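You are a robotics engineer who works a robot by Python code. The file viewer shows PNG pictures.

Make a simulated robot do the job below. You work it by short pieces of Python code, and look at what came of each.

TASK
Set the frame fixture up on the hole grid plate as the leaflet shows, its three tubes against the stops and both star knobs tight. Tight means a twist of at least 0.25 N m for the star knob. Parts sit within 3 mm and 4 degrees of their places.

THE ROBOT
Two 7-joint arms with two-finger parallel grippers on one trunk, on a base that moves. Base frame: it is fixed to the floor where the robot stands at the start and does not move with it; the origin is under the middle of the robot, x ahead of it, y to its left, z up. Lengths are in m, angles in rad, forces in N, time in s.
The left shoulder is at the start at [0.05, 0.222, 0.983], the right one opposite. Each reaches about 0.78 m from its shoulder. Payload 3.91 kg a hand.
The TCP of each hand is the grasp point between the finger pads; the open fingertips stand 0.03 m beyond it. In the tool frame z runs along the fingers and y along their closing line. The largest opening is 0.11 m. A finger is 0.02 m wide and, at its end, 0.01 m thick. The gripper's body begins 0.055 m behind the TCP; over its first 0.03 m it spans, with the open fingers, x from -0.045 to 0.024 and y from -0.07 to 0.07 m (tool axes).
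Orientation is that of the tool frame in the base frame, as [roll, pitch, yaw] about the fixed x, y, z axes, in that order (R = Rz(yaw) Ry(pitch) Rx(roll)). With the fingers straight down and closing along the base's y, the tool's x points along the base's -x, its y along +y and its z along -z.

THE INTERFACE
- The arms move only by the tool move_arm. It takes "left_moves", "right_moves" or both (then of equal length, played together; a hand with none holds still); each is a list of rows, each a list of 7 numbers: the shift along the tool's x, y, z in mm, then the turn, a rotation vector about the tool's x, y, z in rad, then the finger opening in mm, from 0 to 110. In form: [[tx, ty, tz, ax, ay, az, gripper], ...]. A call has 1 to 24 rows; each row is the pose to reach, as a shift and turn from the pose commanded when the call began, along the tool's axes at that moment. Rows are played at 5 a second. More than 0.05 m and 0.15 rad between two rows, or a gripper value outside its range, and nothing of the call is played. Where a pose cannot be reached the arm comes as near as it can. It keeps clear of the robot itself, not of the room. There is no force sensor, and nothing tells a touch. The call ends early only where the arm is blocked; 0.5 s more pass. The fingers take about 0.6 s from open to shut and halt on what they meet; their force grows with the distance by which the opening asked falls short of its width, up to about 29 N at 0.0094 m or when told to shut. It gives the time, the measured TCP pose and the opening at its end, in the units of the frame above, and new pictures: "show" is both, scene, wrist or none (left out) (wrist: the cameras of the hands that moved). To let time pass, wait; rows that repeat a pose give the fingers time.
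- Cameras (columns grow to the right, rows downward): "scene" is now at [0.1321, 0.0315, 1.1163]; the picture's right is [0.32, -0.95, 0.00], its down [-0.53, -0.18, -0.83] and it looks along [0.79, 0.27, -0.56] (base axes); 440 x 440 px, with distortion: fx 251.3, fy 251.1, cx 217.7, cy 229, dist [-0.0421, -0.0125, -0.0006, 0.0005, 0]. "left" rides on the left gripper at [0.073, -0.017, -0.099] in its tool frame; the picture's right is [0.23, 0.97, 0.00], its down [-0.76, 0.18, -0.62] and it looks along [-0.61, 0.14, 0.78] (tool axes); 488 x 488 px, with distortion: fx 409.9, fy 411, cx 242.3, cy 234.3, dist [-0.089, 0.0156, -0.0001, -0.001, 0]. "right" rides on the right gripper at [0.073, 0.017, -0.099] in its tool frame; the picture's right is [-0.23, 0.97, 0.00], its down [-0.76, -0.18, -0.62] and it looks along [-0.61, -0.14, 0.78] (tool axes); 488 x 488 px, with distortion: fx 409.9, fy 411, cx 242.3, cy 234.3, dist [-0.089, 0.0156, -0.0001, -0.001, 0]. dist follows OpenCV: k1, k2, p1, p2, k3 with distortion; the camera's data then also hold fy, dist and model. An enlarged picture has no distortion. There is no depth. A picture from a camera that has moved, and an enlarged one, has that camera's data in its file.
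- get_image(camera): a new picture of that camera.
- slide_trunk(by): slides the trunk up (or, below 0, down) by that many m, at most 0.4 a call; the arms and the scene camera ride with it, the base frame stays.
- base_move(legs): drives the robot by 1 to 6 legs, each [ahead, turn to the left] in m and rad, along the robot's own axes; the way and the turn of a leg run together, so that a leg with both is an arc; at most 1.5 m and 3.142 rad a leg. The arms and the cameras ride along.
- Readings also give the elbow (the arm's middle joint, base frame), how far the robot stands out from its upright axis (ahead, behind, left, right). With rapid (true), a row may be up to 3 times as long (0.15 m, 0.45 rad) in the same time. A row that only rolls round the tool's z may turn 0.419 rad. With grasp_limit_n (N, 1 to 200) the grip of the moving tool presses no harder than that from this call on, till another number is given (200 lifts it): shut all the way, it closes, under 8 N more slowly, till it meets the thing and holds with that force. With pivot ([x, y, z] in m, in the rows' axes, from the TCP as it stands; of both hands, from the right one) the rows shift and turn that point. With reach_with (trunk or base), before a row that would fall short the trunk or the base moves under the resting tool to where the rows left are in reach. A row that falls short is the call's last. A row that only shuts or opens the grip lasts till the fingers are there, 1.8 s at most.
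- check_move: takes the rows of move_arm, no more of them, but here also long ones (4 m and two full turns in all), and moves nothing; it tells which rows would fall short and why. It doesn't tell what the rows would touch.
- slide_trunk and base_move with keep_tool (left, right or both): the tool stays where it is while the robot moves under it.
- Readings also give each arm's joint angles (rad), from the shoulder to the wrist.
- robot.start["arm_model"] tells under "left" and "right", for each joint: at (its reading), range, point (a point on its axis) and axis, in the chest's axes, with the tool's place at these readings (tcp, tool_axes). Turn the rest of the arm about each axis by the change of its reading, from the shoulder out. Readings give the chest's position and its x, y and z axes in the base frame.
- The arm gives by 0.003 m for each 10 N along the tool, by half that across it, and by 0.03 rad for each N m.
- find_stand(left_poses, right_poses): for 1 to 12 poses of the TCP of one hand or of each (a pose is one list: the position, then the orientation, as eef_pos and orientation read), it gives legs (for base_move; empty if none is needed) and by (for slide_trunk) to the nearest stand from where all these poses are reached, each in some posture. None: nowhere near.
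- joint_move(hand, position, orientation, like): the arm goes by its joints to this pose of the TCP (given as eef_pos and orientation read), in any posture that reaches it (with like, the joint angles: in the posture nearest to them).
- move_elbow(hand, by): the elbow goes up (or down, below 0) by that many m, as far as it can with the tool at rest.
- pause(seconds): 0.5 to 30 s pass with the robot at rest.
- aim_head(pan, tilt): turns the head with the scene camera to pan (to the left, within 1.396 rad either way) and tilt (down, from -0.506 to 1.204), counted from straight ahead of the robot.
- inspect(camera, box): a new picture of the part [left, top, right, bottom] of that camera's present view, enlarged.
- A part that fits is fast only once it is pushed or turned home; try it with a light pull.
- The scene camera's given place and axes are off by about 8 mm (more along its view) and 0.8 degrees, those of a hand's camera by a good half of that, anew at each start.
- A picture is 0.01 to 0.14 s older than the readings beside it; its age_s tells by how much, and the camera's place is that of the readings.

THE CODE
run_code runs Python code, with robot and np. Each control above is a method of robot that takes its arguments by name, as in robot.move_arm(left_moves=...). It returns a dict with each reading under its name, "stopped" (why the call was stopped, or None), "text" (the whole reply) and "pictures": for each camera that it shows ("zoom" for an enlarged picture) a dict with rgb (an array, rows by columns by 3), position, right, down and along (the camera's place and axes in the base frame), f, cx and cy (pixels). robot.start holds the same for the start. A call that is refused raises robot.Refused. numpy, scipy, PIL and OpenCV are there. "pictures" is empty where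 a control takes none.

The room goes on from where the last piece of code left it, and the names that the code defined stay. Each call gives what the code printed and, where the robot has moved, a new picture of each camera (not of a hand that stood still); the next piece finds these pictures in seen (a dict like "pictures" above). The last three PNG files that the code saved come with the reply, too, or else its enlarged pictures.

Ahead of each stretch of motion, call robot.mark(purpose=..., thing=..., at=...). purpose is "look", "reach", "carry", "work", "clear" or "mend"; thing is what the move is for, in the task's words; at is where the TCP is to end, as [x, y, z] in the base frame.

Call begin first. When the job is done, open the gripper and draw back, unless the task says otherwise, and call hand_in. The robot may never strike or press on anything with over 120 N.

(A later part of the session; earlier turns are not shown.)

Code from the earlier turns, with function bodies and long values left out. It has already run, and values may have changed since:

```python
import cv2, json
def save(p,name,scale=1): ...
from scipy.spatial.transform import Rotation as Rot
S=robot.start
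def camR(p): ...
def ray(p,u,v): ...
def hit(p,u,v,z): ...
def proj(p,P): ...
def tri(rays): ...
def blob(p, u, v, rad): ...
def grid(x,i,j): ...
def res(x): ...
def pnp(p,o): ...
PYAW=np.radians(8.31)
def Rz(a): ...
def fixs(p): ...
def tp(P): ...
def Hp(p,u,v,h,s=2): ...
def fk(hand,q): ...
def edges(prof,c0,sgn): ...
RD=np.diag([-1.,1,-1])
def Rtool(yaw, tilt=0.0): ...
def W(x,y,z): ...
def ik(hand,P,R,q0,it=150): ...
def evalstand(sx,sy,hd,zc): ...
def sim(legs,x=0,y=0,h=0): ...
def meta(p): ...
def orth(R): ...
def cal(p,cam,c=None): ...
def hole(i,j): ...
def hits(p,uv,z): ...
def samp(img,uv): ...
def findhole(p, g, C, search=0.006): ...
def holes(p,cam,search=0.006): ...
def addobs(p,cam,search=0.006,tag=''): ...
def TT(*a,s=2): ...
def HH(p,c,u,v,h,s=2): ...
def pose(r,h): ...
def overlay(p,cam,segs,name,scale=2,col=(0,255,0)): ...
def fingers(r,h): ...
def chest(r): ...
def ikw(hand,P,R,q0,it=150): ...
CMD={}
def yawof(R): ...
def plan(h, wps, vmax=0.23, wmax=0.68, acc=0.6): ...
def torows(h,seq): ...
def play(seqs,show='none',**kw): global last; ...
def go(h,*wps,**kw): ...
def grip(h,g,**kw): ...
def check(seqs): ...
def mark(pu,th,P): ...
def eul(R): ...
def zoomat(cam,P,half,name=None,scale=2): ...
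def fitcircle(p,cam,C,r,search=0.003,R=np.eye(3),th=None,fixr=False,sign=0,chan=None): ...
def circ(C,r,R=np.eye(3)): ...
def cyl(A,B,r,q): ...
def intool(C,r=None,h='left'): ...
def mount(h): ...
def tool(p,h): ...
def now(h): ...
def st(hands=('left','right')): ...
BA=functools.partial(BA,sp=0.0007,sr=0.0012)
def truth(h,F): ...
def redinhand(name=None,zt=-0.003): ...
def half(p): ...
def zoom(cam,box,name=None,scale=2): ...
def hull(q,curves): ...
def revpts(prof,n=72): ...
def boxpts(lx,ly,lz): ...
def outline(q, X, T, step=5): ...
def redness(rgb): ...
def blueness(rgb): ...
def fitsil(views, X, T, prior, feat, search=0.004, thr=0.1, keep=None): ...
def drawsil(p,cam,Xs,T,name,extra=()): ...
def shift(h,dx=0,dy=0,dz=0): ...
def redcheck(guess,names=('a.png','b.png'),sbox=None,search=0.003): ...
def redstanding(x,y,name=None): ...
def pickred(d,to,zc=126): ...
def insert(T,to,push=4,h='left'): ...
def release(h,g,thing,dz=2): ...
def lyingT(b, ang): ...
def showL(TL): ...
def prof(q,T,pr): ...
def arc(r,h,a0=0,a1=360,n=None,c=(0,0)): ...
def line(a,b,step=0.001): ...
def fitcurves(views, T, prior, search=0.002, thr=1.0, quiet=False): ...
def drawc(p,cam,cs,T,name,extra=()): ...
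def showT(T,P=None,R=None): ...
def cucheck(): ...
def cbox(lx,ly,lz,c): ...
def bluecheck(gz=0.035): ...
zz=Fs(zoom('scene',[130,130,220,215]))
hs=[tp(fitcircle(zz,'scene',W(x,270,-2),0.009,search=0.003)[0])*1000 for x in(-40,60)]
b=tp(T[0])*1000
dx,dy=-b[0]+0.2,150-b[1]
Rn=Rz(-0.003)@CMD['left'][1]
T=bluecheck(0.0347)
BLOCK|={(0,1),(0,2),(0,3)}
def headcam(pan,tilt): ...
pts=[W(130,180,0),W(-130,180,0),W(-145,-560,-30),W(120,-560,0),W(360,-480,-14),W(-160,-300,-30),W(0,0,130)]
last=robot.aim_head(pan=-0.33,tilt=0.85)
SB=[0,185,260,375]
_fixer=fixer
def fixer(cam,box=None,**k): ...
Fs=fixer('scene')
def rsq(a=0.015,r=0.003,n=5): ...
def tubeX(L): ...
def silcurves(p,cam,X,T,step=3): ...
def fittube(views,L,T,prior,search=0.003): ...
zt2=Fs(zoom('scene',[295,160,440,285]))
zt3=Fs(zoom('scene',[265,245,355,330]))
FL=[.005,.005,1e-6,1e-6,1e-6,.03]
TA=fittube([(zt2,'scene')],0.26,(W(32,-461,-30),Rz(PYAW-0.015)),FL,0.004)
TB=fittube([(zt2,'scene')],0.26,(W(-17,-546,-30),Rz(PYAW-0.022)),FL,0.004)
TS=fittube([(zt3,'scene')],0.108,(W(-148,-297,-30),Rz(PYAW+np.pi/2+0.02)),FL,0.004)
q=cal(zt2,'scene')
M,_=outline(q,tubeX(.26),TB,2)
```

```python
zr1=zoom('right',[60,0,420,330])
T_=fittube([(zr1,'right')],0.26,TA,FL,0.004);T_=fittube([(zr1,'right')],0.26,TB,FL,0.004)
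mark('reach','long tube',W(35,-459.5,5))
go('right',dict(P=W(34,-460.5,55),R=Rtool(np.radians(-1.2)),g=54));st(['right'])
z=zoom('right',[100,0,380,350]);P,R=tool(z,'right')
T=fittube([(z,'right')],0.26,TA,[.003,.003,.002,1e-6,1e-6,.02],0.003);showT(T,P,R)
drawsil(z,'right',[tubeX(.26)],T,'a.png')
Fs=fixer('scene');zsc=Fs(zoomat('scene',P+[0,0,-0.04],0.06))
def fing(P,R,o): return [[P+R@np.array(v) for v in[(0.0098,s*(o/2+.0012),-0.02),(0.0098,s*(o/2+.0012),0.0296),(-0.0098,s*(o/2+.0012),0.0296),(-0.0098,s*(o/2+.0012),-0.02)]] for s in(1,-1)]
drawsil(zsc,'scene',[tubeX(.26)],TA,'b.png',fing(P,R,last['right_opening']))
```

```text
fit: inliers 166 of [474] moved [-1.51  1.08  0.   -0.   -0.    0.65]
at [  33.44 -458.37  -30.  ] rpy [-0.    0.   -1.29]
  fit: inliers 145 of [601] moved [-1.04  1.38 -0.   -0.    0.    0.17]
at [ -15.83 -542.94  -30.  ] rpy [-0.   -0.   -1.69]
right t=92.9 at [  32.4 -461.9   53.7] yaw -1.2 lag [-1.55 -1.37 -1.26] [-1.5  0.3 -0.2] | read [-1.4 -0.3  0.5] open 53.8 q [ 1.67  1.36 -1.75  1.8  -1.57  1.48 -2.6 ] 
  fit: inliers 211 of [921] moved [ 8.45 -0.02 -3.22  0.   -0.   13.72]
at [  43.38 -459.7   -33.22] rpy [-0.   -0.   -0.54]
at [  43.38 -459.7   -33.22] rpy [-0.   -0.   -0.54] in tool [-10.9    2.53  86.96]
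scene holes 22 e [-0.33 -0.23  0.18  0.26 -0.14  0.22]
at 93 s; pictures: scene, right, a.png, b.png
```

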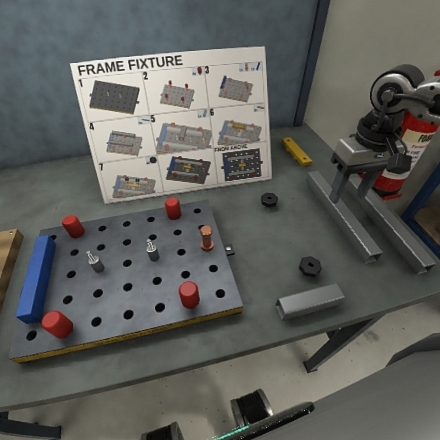

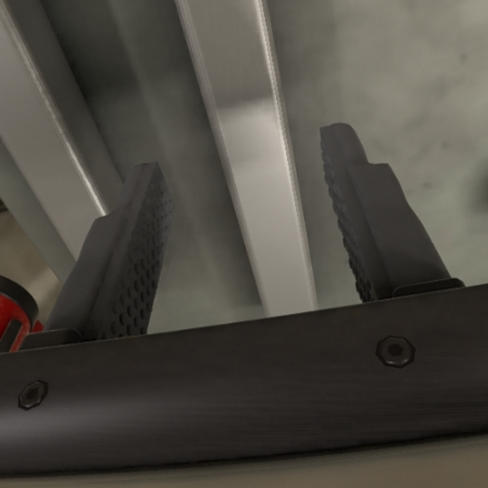

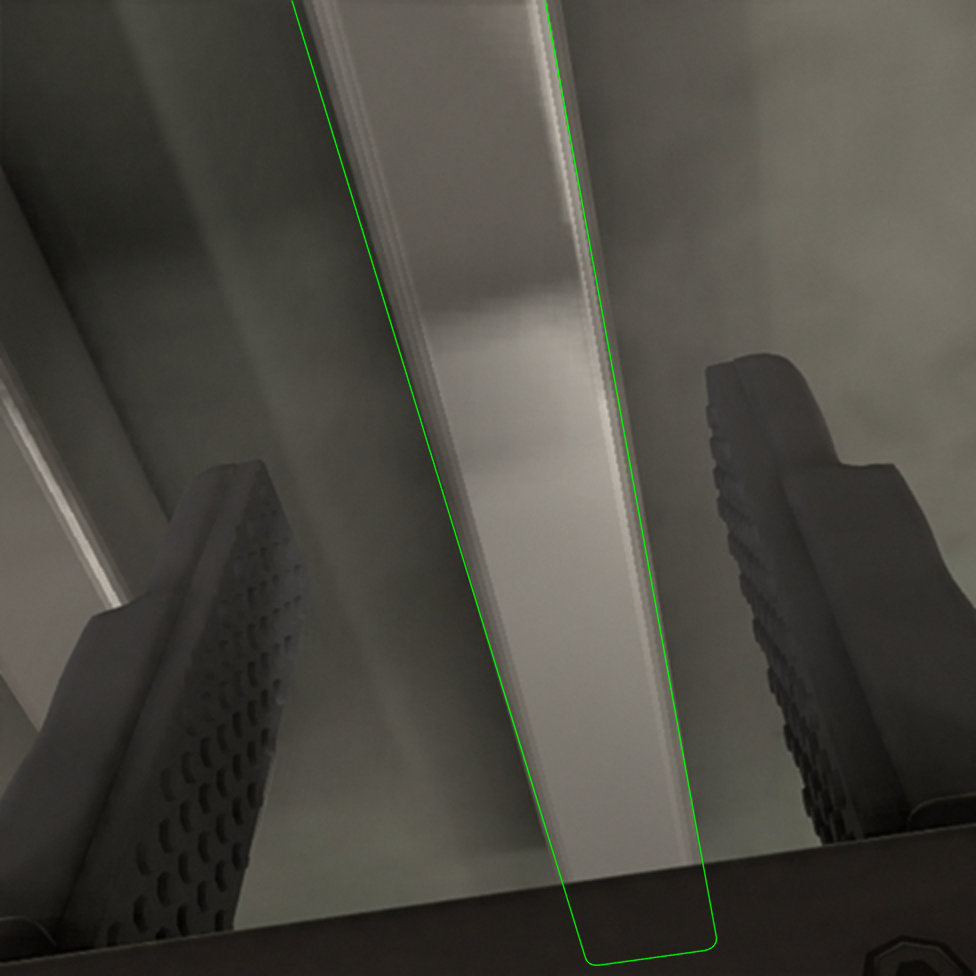

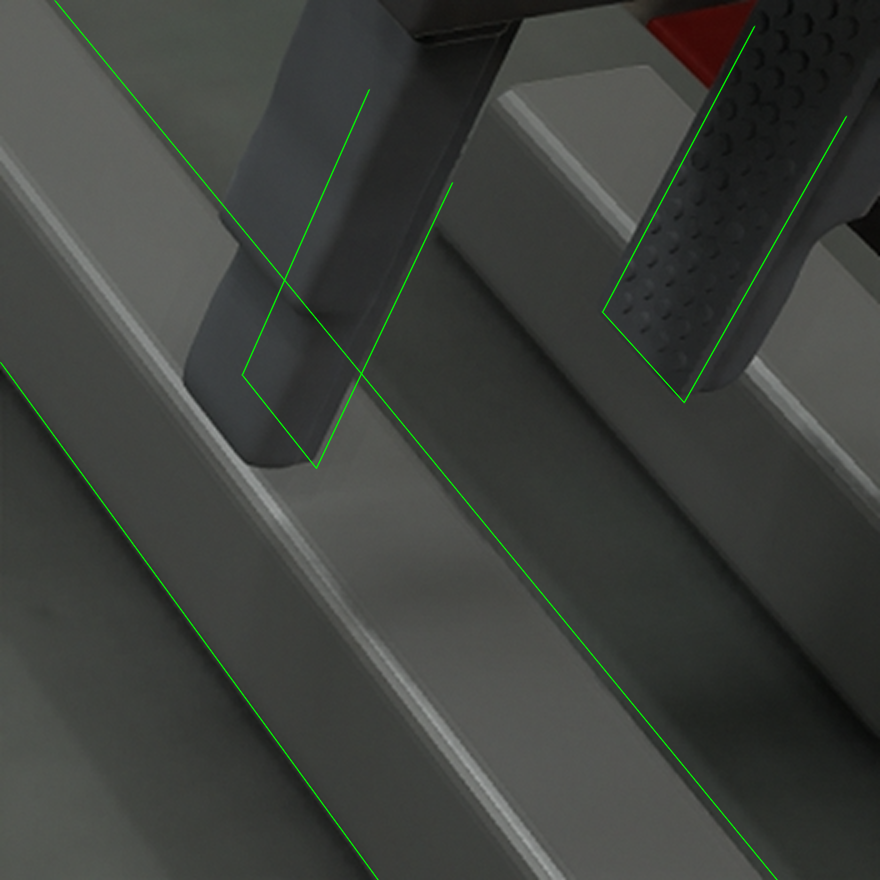

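```python
go('right',dict(P=shift('right',1.7,2.5,-49),v=0.12))
grip('right',0);st(['right']);assert 0.028<last['right_opening']<0.0315
p0=tp(CMD['right'][0])*1000
sq=plan('right',[dict(P=shift('right',dz=15),v=0.06),dict(P=W(p0[0],p0[1],104),b=0.03),dict(P=W(62,0,104),R=Rtool(-np.pi/2),b=0.02),dict(P=W(62,0,48),v=0.1)],vmax=0.2,wmax=0.62,acc=0.4)
check({'right':sq})
mark('carry','long tube',W(70,8,35))
play({'right':sq});st(['right'])
F=fixer('right',add='tubeA');P,R=truth('right',F);Fs=fixer('scene')
z=F(zoom('right',[60,0,420,360]));zsc=Fs(zoom('scene',[20,175,225,300]))
T0=(P+R@[0,0,0.035],R@RD.T)
drawsil(z,'right',[tubeX(.26)],T0,'a.png');drawsil(zsc,'scene',[tubeX(.26)],T0,'b.png',fing(P,R,last['right_opening']))
```

```text
right t=94.9 at [  34.6 -458.3    4.6] yaw -1.2 lag [-1.1  -0.29 -1.38] [ 1.1 -0.1 -0.2] | read [-0.2  0.3 -1.1] open 29.9 q [ 1.56  1.33 -1.79  1.76 -1.62  1.35 -2.6 ] 
20 rows: every row is in reach
right t=99.4 at [62.7 -1.6 45.5] yaw -90.1 lag [ 0.68 -1.57 -2.47] [-2.6  0.3 -1.3] | read [ 0.8 -0.5 -1.3] open 29.9 q [ 1.65  0.02 -1.78  1.25 -1.43  1.4  -0.28] 
right holes 3 e [-1.25 -0.79 -0.77  0.47 -1.    0.74]
right true [61.6  -0.14 45.6 ] yaw -90.15 lag [-0.4  -0.14 -2.4 ] [-2.   0.5 -2.5]
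scene holes 15 e [-0.35 -0.21  0.2   0.34 -0.16  0.26]
at 99 s; pictures: scene, right, a.png, b.png
```

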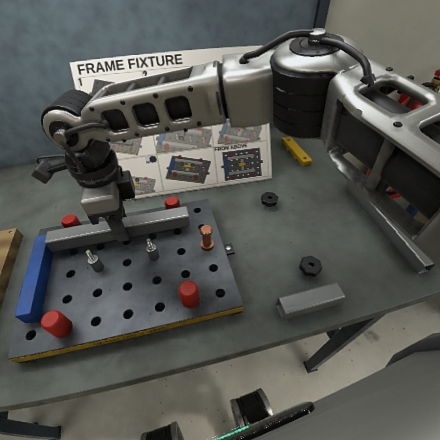

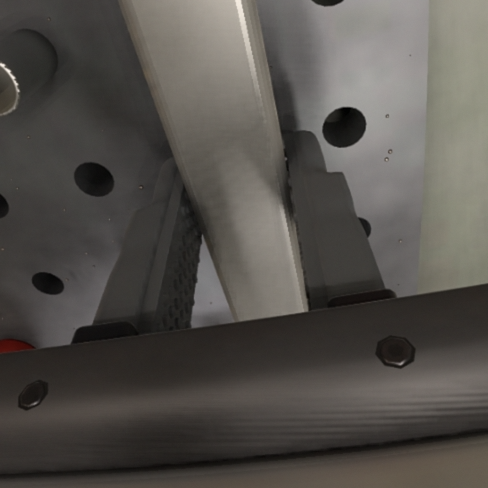

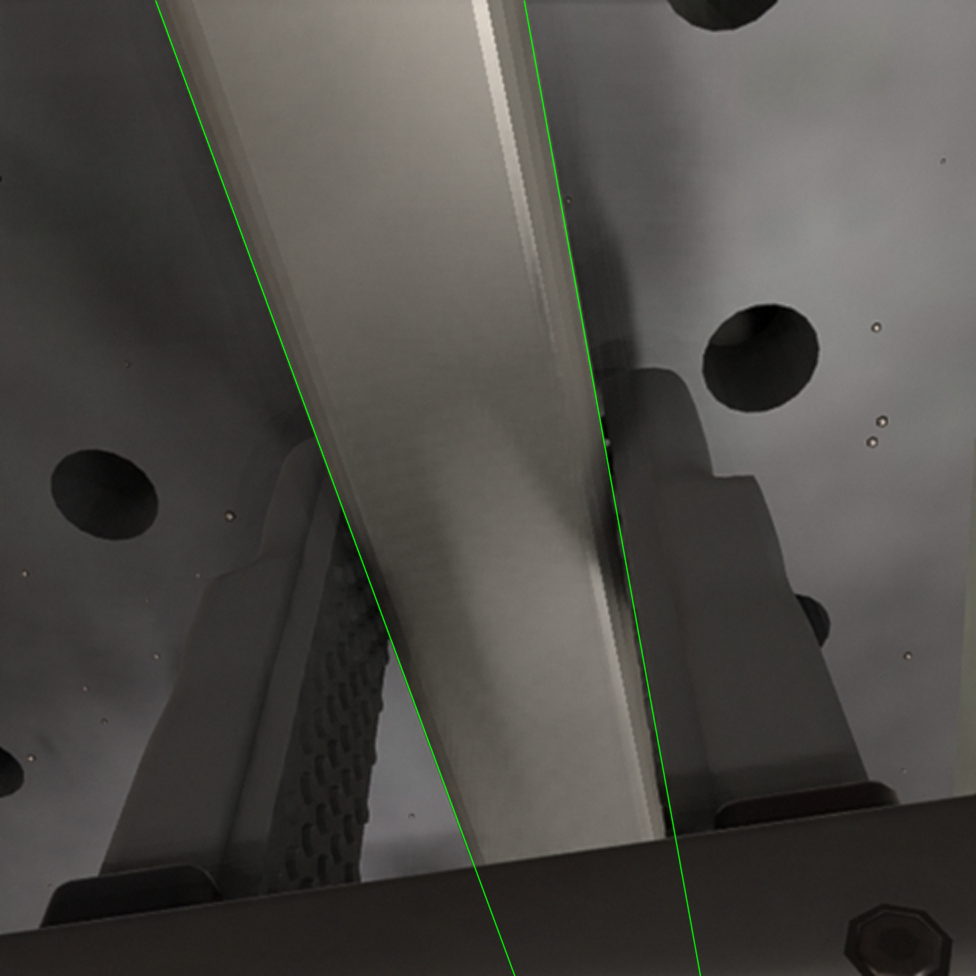

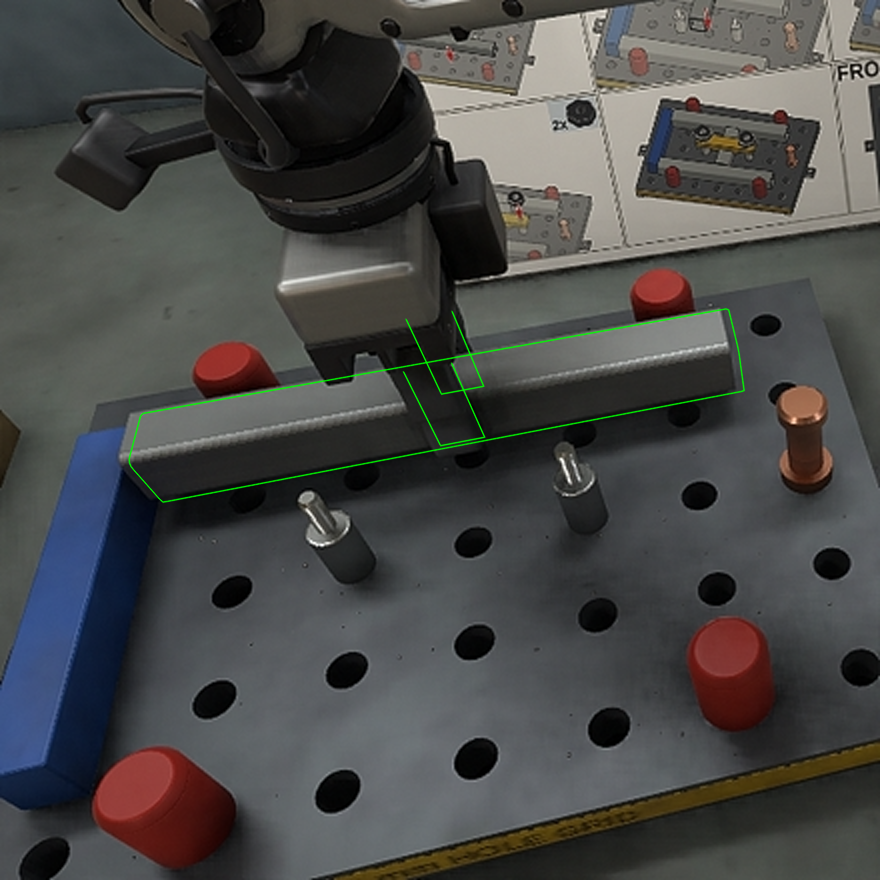

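```python
def tubefit(T0,L=0.26,prior=(.004,.0005,.0007,1e-5,.01,.004),names=('a.png','b.png'),search=0.003):
    Fs=fixer('scene',quiet=True);X=tubeX(L);zs_=[Fs(zoomat('scene',T0[0]+T0[1]@[e*(L/2-0.015),0,0.015],0.04)) for e in(-1,1)]
    T=T0
    for k in range(2):
        views=[]
        for p_ in zs_:
            q=cal(p_,'scene');cs=[]
            for c_ in silcurves(p_,'scene',X,T,step=4):
                uv=proj(q,c_@T[1].T+T[0]);ok=((uv>5)&(uv<435)).all(1)
                if ok.sum()>3: cs.append(c_[ok])
            views.append((p_,'scene',cs))
        T=fitcurves(views,T,prior,search=search if k==0 else 0.001)
    showT(T)
    if names:
        for p_,n in zip(zs_,names): drawsil(p_,'scene',[X],T,n)
    return T
T=tubefit((T0[0]+Rz(PYAW)@[0,0.003,0],T0[1]));showT(T,P,R)
```

```text
fit: inliers 351 of [266, 275] moved [-0.82  0.55  1.86 -0.   -0.51  1.96]
  fit: inliers 362 of [271, 271] moved [ 0.01 -0.03  0.02  0.   -0.27 -0.15]
at [62.11  3.61 12.48] rpy [ -0.03  -0.16 -90.04]
at [62.11  3.61 12.48] rpy [ -0.03  -0.16 -90.04] in tool [ 3.82  0.51 33.11]
at 99 s; pictures: a.png, b.png
```

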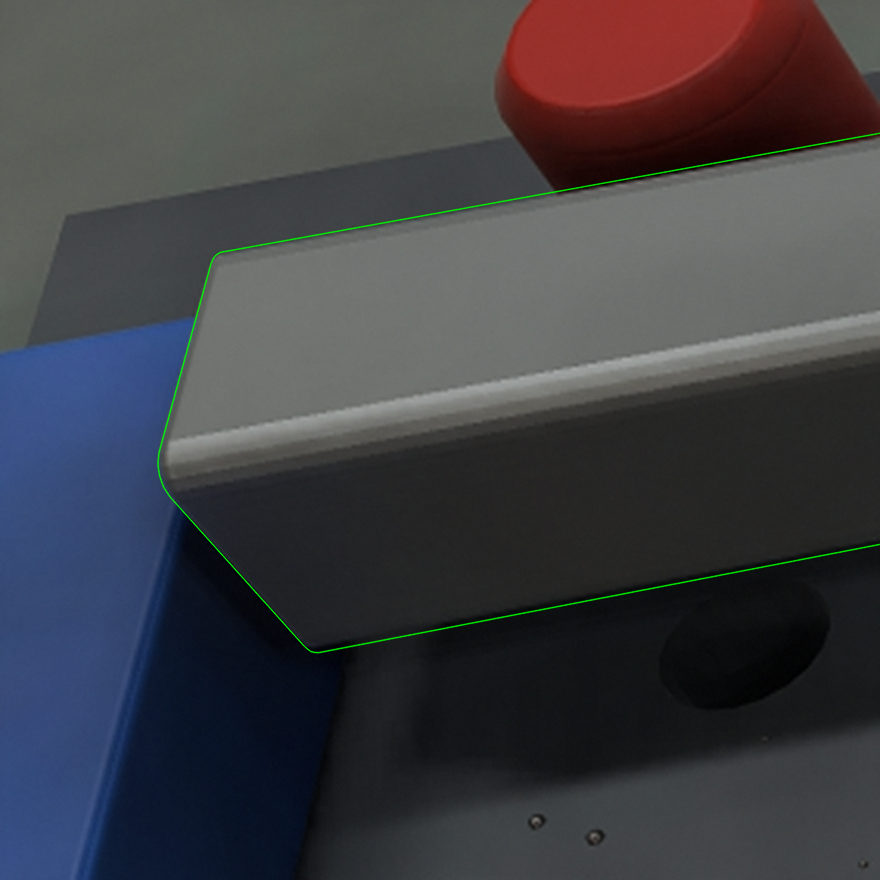

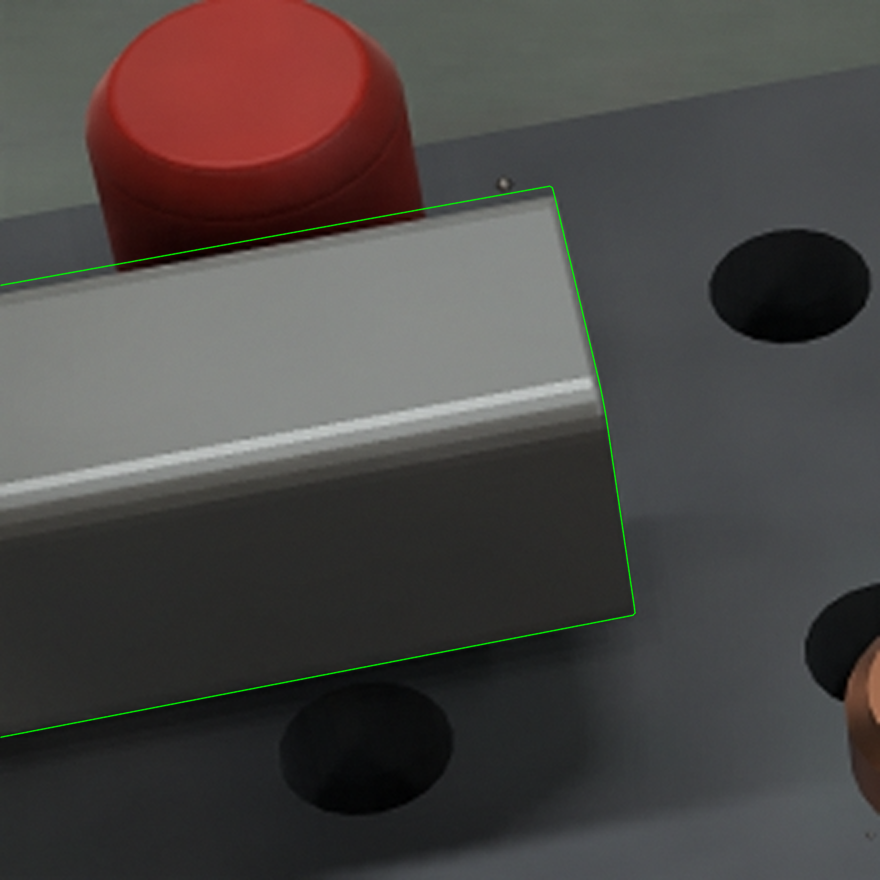

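```python
go('right',dict(P=shift('right',6.5,3.2,-10.5),v=0.04,b=0.001),dict(P=shift('right',9.0,5.6,-13.5),v=0.012));st(['right'])
F=fixer('right',add='tubeA2');P,R=truth('right',F)
T=tubefit((W(70,8,0),Rz(PYAW-np.pi/2)),prior=(.004,.002,1e-6,1e-6,1e-6,.01));showT(T,P,R)
```

```text
right t=100.5 at [70.9  4.6 31.2] yaw -89.9 lag [-0.06 -0.98 -3.3 ] [-1.  -0.   2.1] | read [-0.8 -2.8  0.3] open 29.9 q [ 1.62 -0.01 -1.79  1.18 -1.44  1.39 -0.32] 
right holes 3 e [-0.62  1.58 -1.72 -0.43 -1.43  0.98]
right true [70.12  4.6  33.56] yaw -89.98 lag [-0.88 -1.   -0.94] [-1.3  0.6  0.4]
  fit: inliers 378 of [265, 277] moved [-0.54  0.99  0.   -0.    0.    4.18]
  fit: inliers 366 of [266, 274] moved [ 0.01  0.02  0.   -0.    0.    0.22]
at [71.01  8.54  0.  ] rpy [ -0.     0.   -89.75]
at [71.01  8.54  0.  ] rpy [ -0.     0.   -89.75] in tool [ 3.98  0.91 33.56]
at 101 s; pictures: scene, right, a.png, b.png
```

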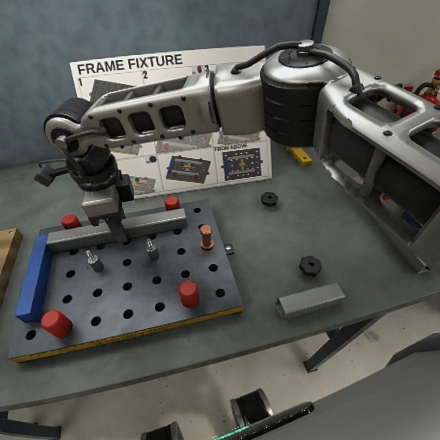

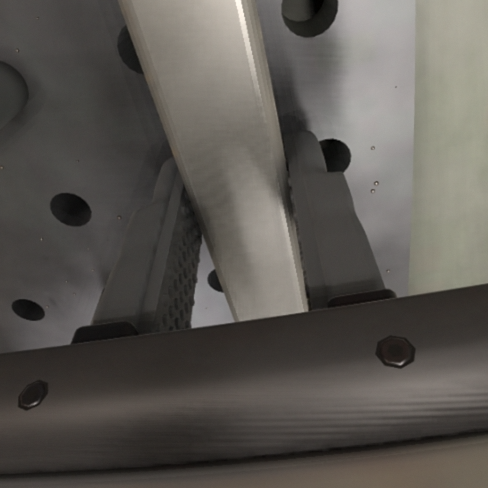

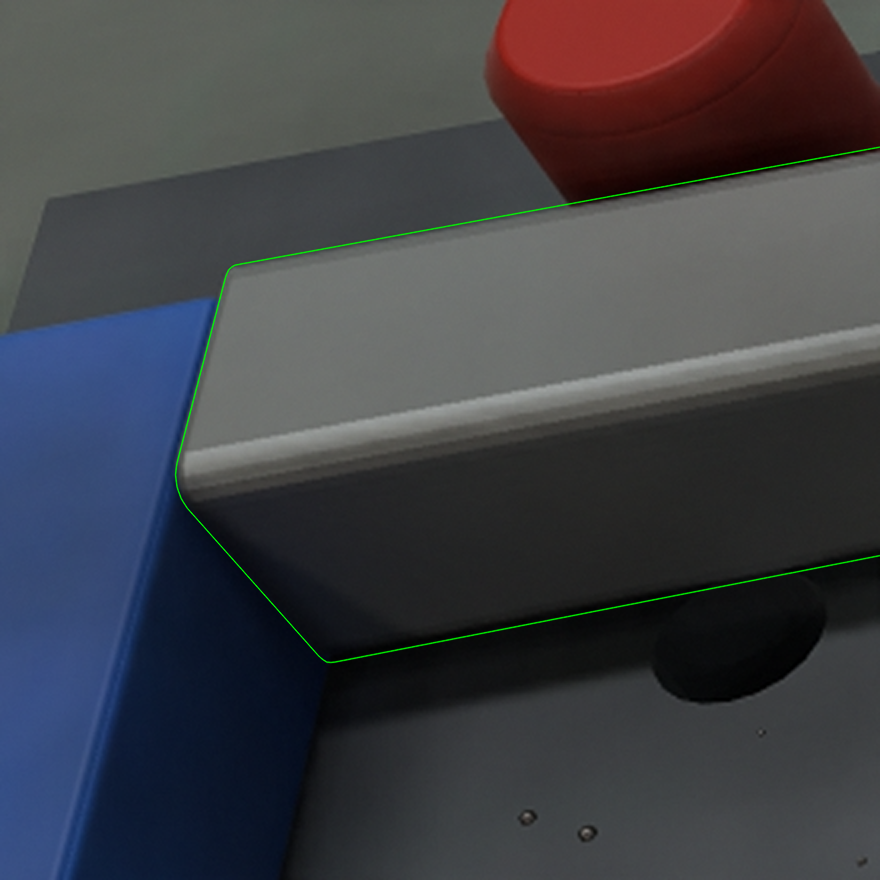

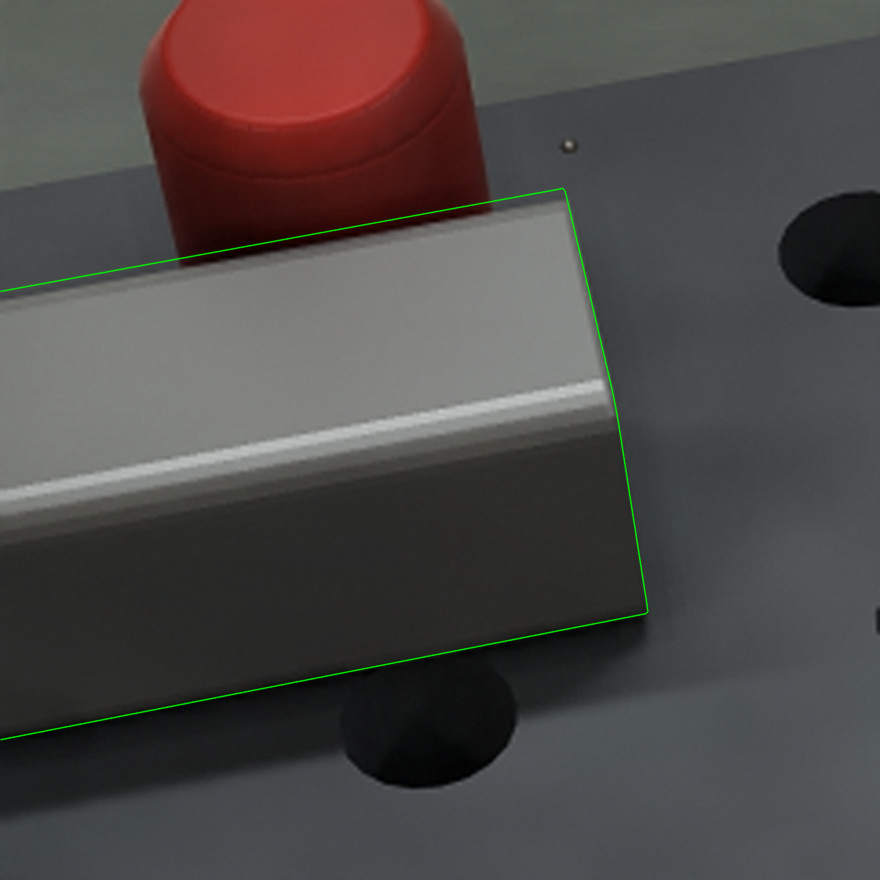

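```python
def tubeX(L): s=rsq(r=0.004);return np.vstack([np.c_[e*L/2+0*s[:,0],s[:,0],s[:,1]+0.015] for e in(-1,1)])
BLOCK|={(i,3) for i in range(1,6)}
mark('clear','long tube',shift('right',dz=60))
play({'right':[(CMD['right'][0],CMD['right'][1],52)]*2})
sq=plan('right',[dict(P=shift('right',dz=66),b=0.02),dict(P=W(-16,-543,98),R=Rtool(np.radians(-1.7)),b=0.025),dict(P=W(-16,-543,52))])
check({'right':sq})
mark('reach','long tube',W(-16,-543,5))
play({'right':sq});st(['right'])
BA()
z=zoom('right',[100,0,380,350]);P,R=tool(z,'right')
drawsil(z,'right',[tubeX(.26)],(W(-16,-543.5,-29),TB[1]),'a.png')
Fs=fixer('scene');zsc=Fs(zoom('scene',[330,160,440,285]))
drawsil(zsc,'scene',[tubeX(.26)],(W(-16,-543.5,-29),TB[1]),'b.png',fing(P,R,last['right_opening']))
T=tubefit((W(70,8,0),Rz(PYAW-np.pi/2)),prior=(.004,.002,1e-6,1e-6,1e-6,.01),names=None,search=0.0015)
```

```text
16 rows: every row is in reach
right t=104.9 at [ -14.9 -543.8   53.6] yaw -1.7 lag [ 1.06 -0.77  1.6 ] [-2.2  3.8 -0.4] | read [ 2.  -0.7  2.2] open 51.8 q [ 1.67  1.61 -1.73  1.8  -1.59  1.52 -2.84] 
plate [0.6444 0.3535 0.8781] 8.475 sd [0.36 0.31 0.76 1.12] rms 0.3 FP [ 9.8029  1.283  29.4096]
left [ 4.5 -6.6  1.   1.1 -1.4 -4.2] sd [0.3 0.4 0.8 1.2 1.3 1.1]
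right [ 0.1  0.5  4.7 -2.9 -1.4 -6.5] sd [0.4 0.5 0.8 2.1 2.1 1.4]
scene [  0.5   1.6 -12.   -5.1  -9.6   8.2] sd [0.6 0.6 0.8 0.7 1.  1. ]
scene holes 15 e [-0.42 -0.28  0.35  0.34 -0.27  0.29]
  fit: inliers 516 of [254, 266] moved [-0.56  0.71  0.    0.    0.    0.59]
  fit: inliers 515 of [255, 264] moved [0. 0. 0. 0. 0. 0.]
at [70.71  8.56  0.  ] rpy [  0.     0.   -89.97]
at 105 s; pictures: scene, right, a.png, b.png
```

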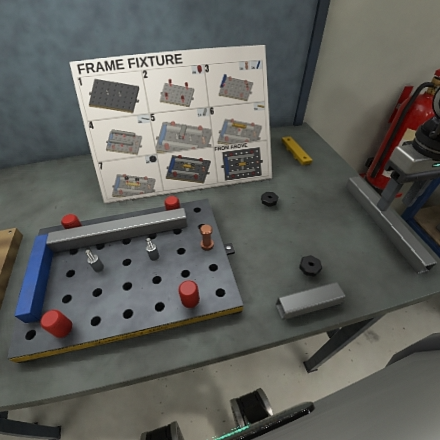

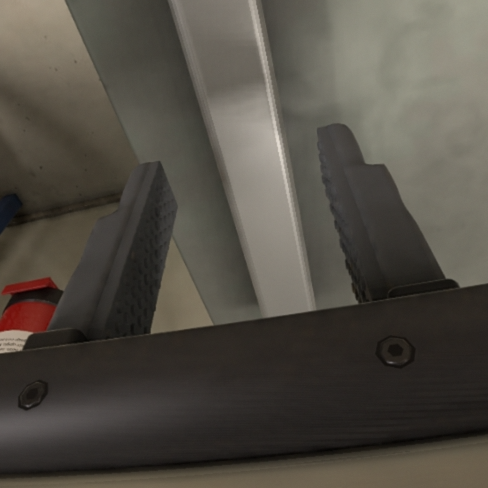

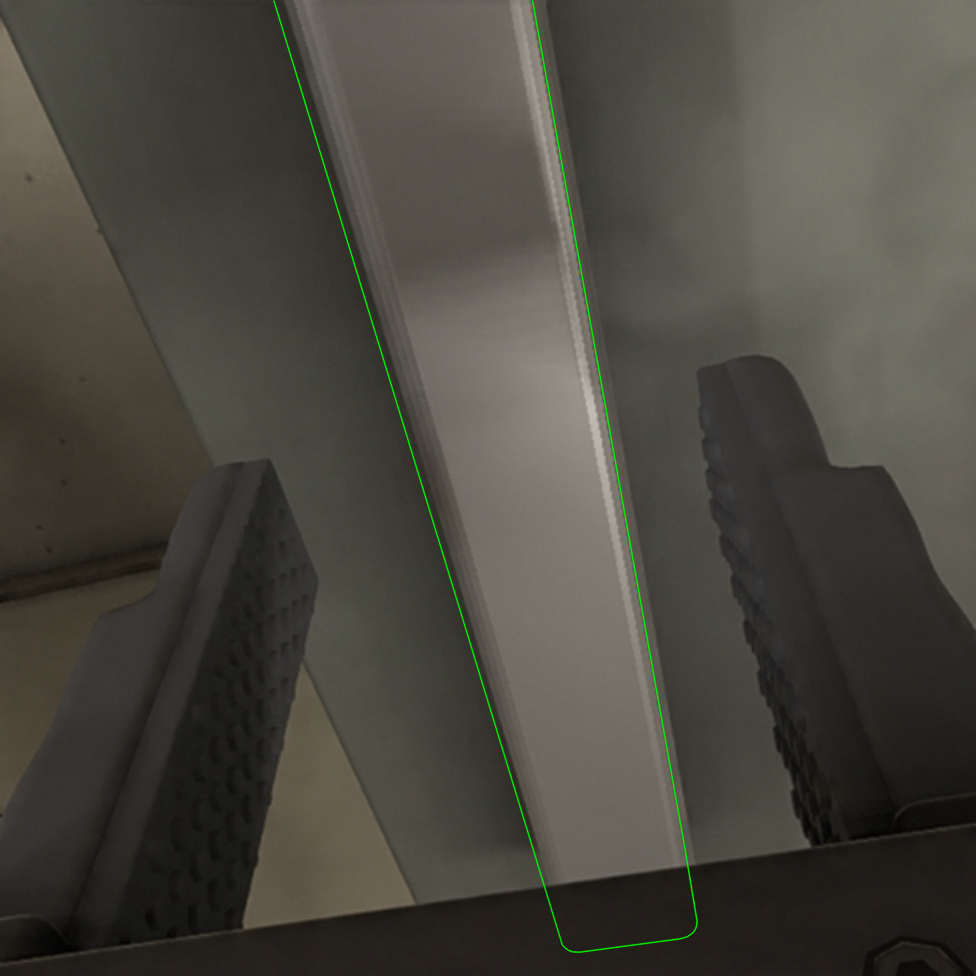

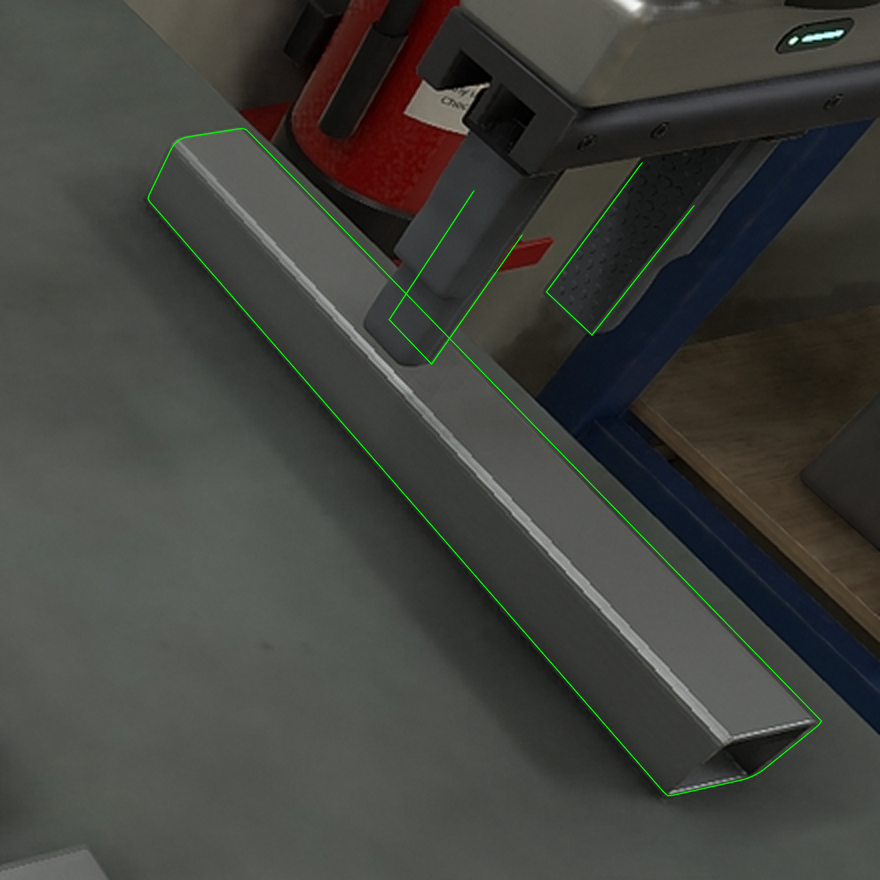

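```python
go('right',dict(P=shift('right',-2,2,-47.5),v=0.12))
grip('right',0);st(['right']);assert 0.028<last['right_opening']<0.0315
p0=tp(CMD['right'][0])*1000
sq=plan('right',[dict(P=shift('right',dz=15),v=0.06),dict(P=W(p0[0],p0[1],104),b=0.03),dict(P=W(-61,0,104),R=Rtool(-np.pi/2),b=0.02),dict(P=W(-61,0,48),v=0.1)],vmax=0.2,wmax=0.62,acc=0.4)
check({'right':sq})
mark('carry','long tube',W(-70,8,35))
play({'right':sq});st(['right'])
F=fixer('right',add='tubeB');P,R=truth('right',F)
T=tubefit((P+R@[0.002,0,0.034],R@RD.T));showT(T,P,R)
```

```text
right t=106.5 at [ -17.1 -541.7    3.4] yaw -1.6 lag [ 1.26 -0.87 -1.51] [-2.3  2.6  1.1] | read [ 0.9 -1.3  1. ] open 30.0 q [ 1.57  1.59 -1.8   1.78 -1.62  1.36 -2.82] 
21 rows: every row is in reach
right t=111.1 at [-59.7  -1.   46.7] yaw -90.0 lag [ 1.26 -0.99 -1.3 ] [-3.3  4.   0. ] | read [ 1.1 -0.4 -0.9] open 30.0 q [ 1.64  0.08 -1.71  1.73 -1.52  1.43  0.16] 
right holes 2 e [-1.11 -1.05  0.09  0.43 -0.11 -1.1 ]
right true [-60.65   0.05  45.95] yaw -89.95 lag [ 0.35  0.05 -2.05] [-2.7  4.6  0.8]
  fit: inliers 325 of [252, 263] moved [ 1.29 -0.08 -0.01  0.   -0.12 -3.  ]
  fit: inliers 351 of [248, 267] moved [ 0.07 -0.42  0.54  0.   -5.05 -3.68]
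at [-61.31   0.61  12.48] rpy [ -0.26  -0.45 -90.33]
at [-61.31   0.61  12.48] rpy [ -0.26  -0.45 -90.33] in tool [ 0.64 -0.5  33.47]
at 111 s; pictures: scene, right, a.png, b.png
```

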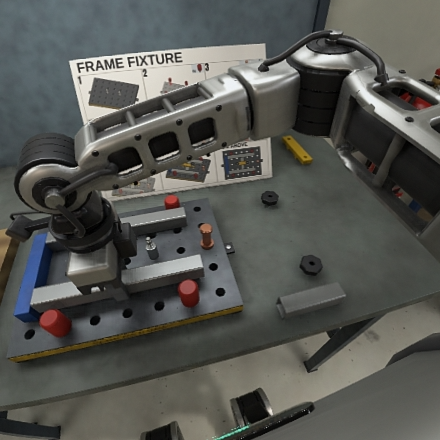

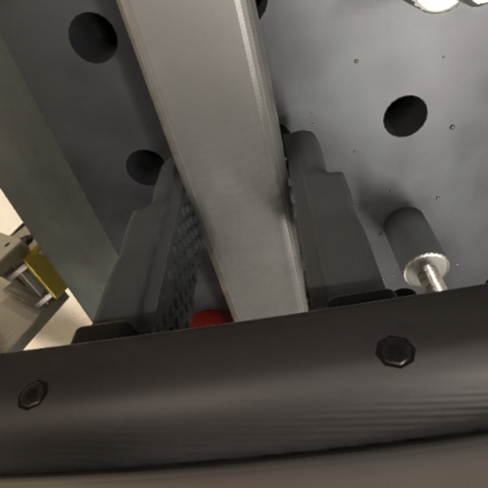

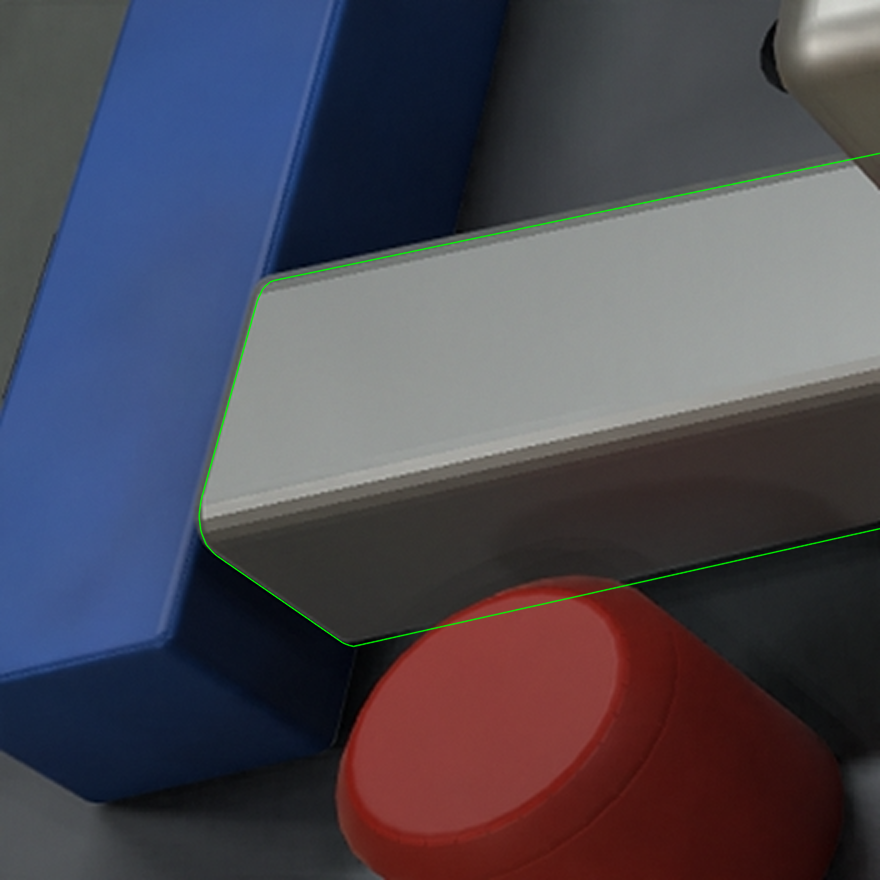

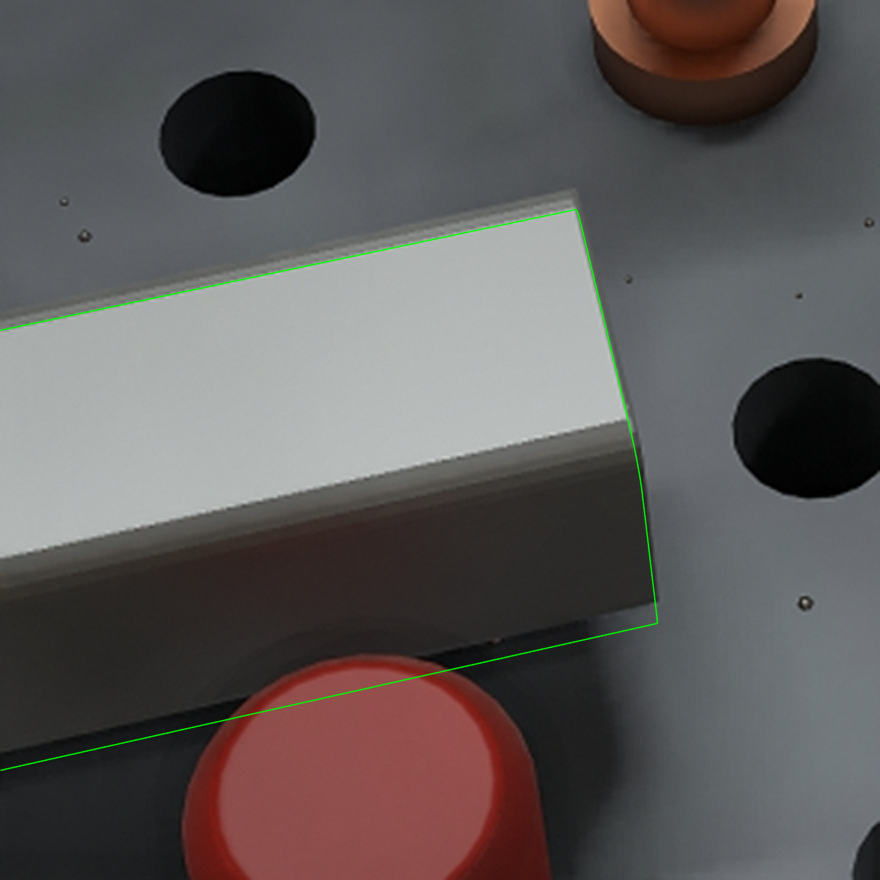

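```python
go('right',dict(P=shift('right',-8.3,6.1,-10.5),v=0.04,b=0.001),dict(P=shift('right',-11.3,8.6,-13.5),v=0.012));st(['right'])
F=fixer('right',add='tubeB2');P,R=truth('right',F)
T=tubefit((W(-70.3,8.4,0),Rz(PYAW-np.pi/2)),prior=(.002,.002,1e-6,1e-6,1e-6,.01),search=0.0011);showT(T,P,R)
```

```text
right t=112.3 at [-69.7   5.8  33.5] yaw -90.1 lag [ 2.56 -2.79 -0.97] [-0.2  1.6 -1.2] | read [ 2.5 -0.2  0.3] open 30.0 q [ 1.62  0.04 -1.73  1.73 -1.55  1.41  0.2 ] 
right holes 1 e [-0.65 -1.81  0.03  0.52 -0.25 -0.32]
right true [-70.08   7.37  32.35] yaw -90.06 lag [ 2.22 -1.23 -2.15] [ 0.4  1.8 -1.1]
  fit: inliers 283 of [252, 262] moved [ 0.08 -0.3  -0.    0.   -0.   -0.76]
  fit: inliers 313 of [252, 262] moved [-0.   -0.63 -0.    0.   -0.   -5.11]
at [-71.23   8.32  -0.  ] rpy [  0.    -0.   -90.34]
at [-71.23   8.32  -0.  ] rpy [  0.    -0.   -90.34] in tool [ 0.93 -1.09 32.35]
at 112 s; pictures: scene, right, a.png, b.png
```

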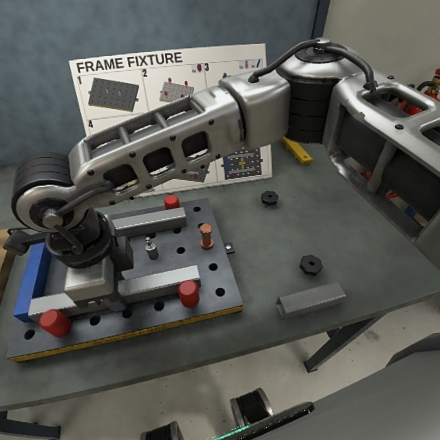

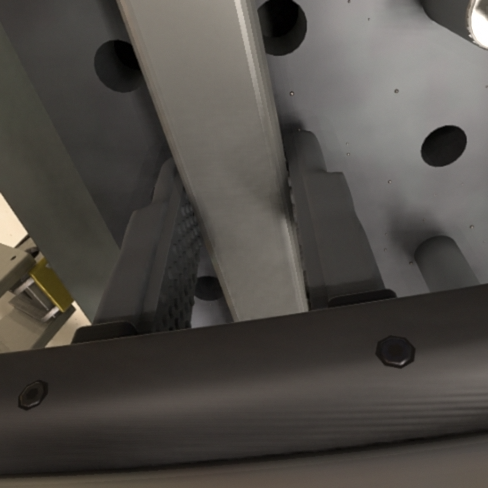

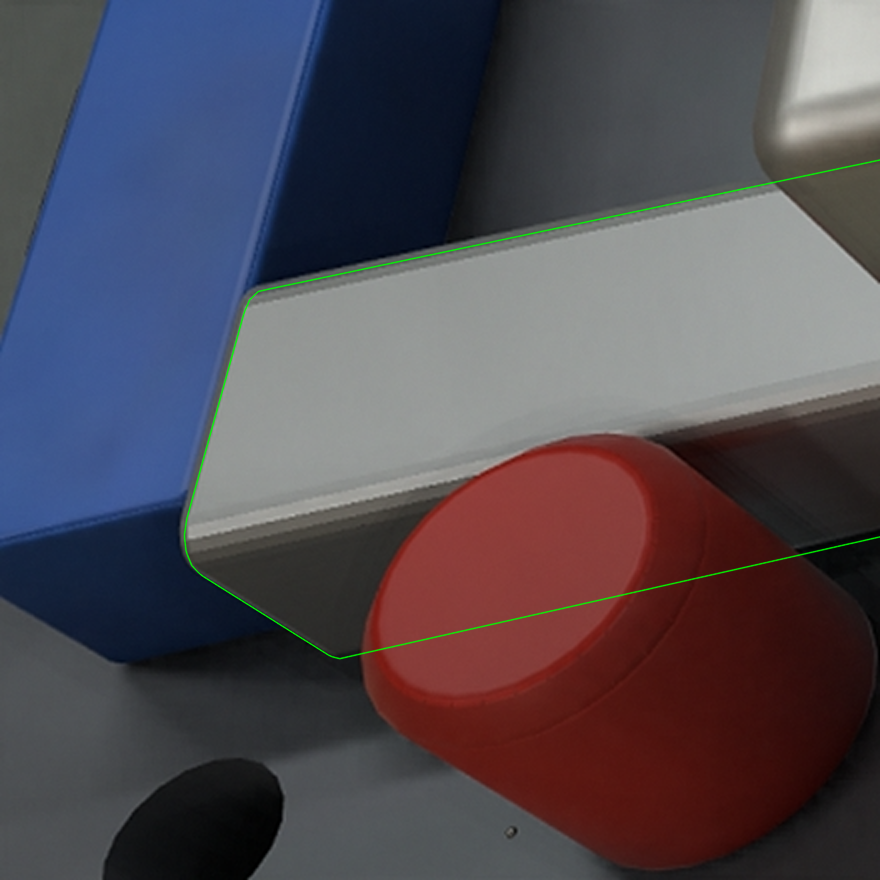

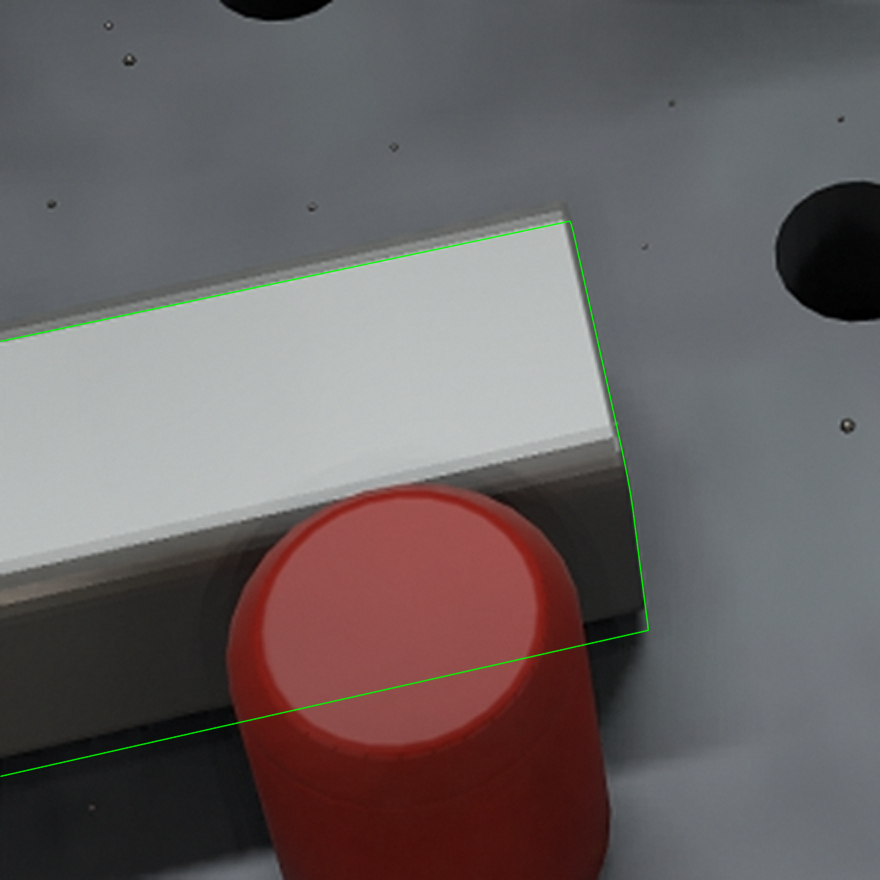

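```python
BLOCK|={(i,1) for i in range(1,6)}
mark('clear','long tube',shift('right',dz=60))
play({'right':[(shift('right',dz=-1),CMD['right'][1],0),(shift('right',dz=-1),CMD['right'][1],48),(shift('right',1,-0.5,-1),CMD['right'][1],48)]})
sr=plan('right',[dict(P=shift('right',dz=70),b=0.02),dict(P=W(60,-495,140),R=Rtool(np.radians(-178),np.radians(-10)))])
sl=plan('left',[dict(P=W(-110,-100,125),R=Rtool(np.radians(-60)),b=0.06,g=50),dict(P=W(-146,-294.5,100),R=Rtool(np.radians(-89.3)),b=0.025),dict(P=W(-146,-294.5,56))])
sl=[(CMD['left'][0],CMD['left'][1],50)]*4+sl
print(len(sr),len(sl),[int(np.linalg.norm(a[0]-b[0])*1000) for a,b in zip(sl,sr)])
check({'left':sl,'right':sr})
print(ikw('left',sl[-1][0],sl[-1][1],last['left_joint angles']),ikw('right',sr[-1][0],sr[-1][1],last['right_joint angles']))
```

```text
15 20 [293, 286, 316, 358, 382, 386, 387, 388, 391, 394, 397, 402, 408, 406, 384]
20 rows: left hand would fall short: row 18, 19, 20 (row 18: joint 2 at its end (1 is at the shoulder); short by 0.019 m and 0.052 rad; no clear posture reaches the last pose from here; it does with the tool turned by [-0.524, -0.087, 0.0] rad about the base axes; with reach_with the robot looks for a place from which the rows are in reach)
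(array([ 1.5576, -0.4014, -1.6119,  1.3505,  1.5673, -1.5343,  0.2235]), np.float64(0.0648311700122954), array([-92.,  25., 257.])) (array([ 1.6854,  1.4082, -1.4831,  1.7269, -1.5841,  1.6035,  0.3666]), np.float64(3.4236662710506783e-16), array([-240., -590.,  270.]))
at 113 s; pictures: scene, right
```

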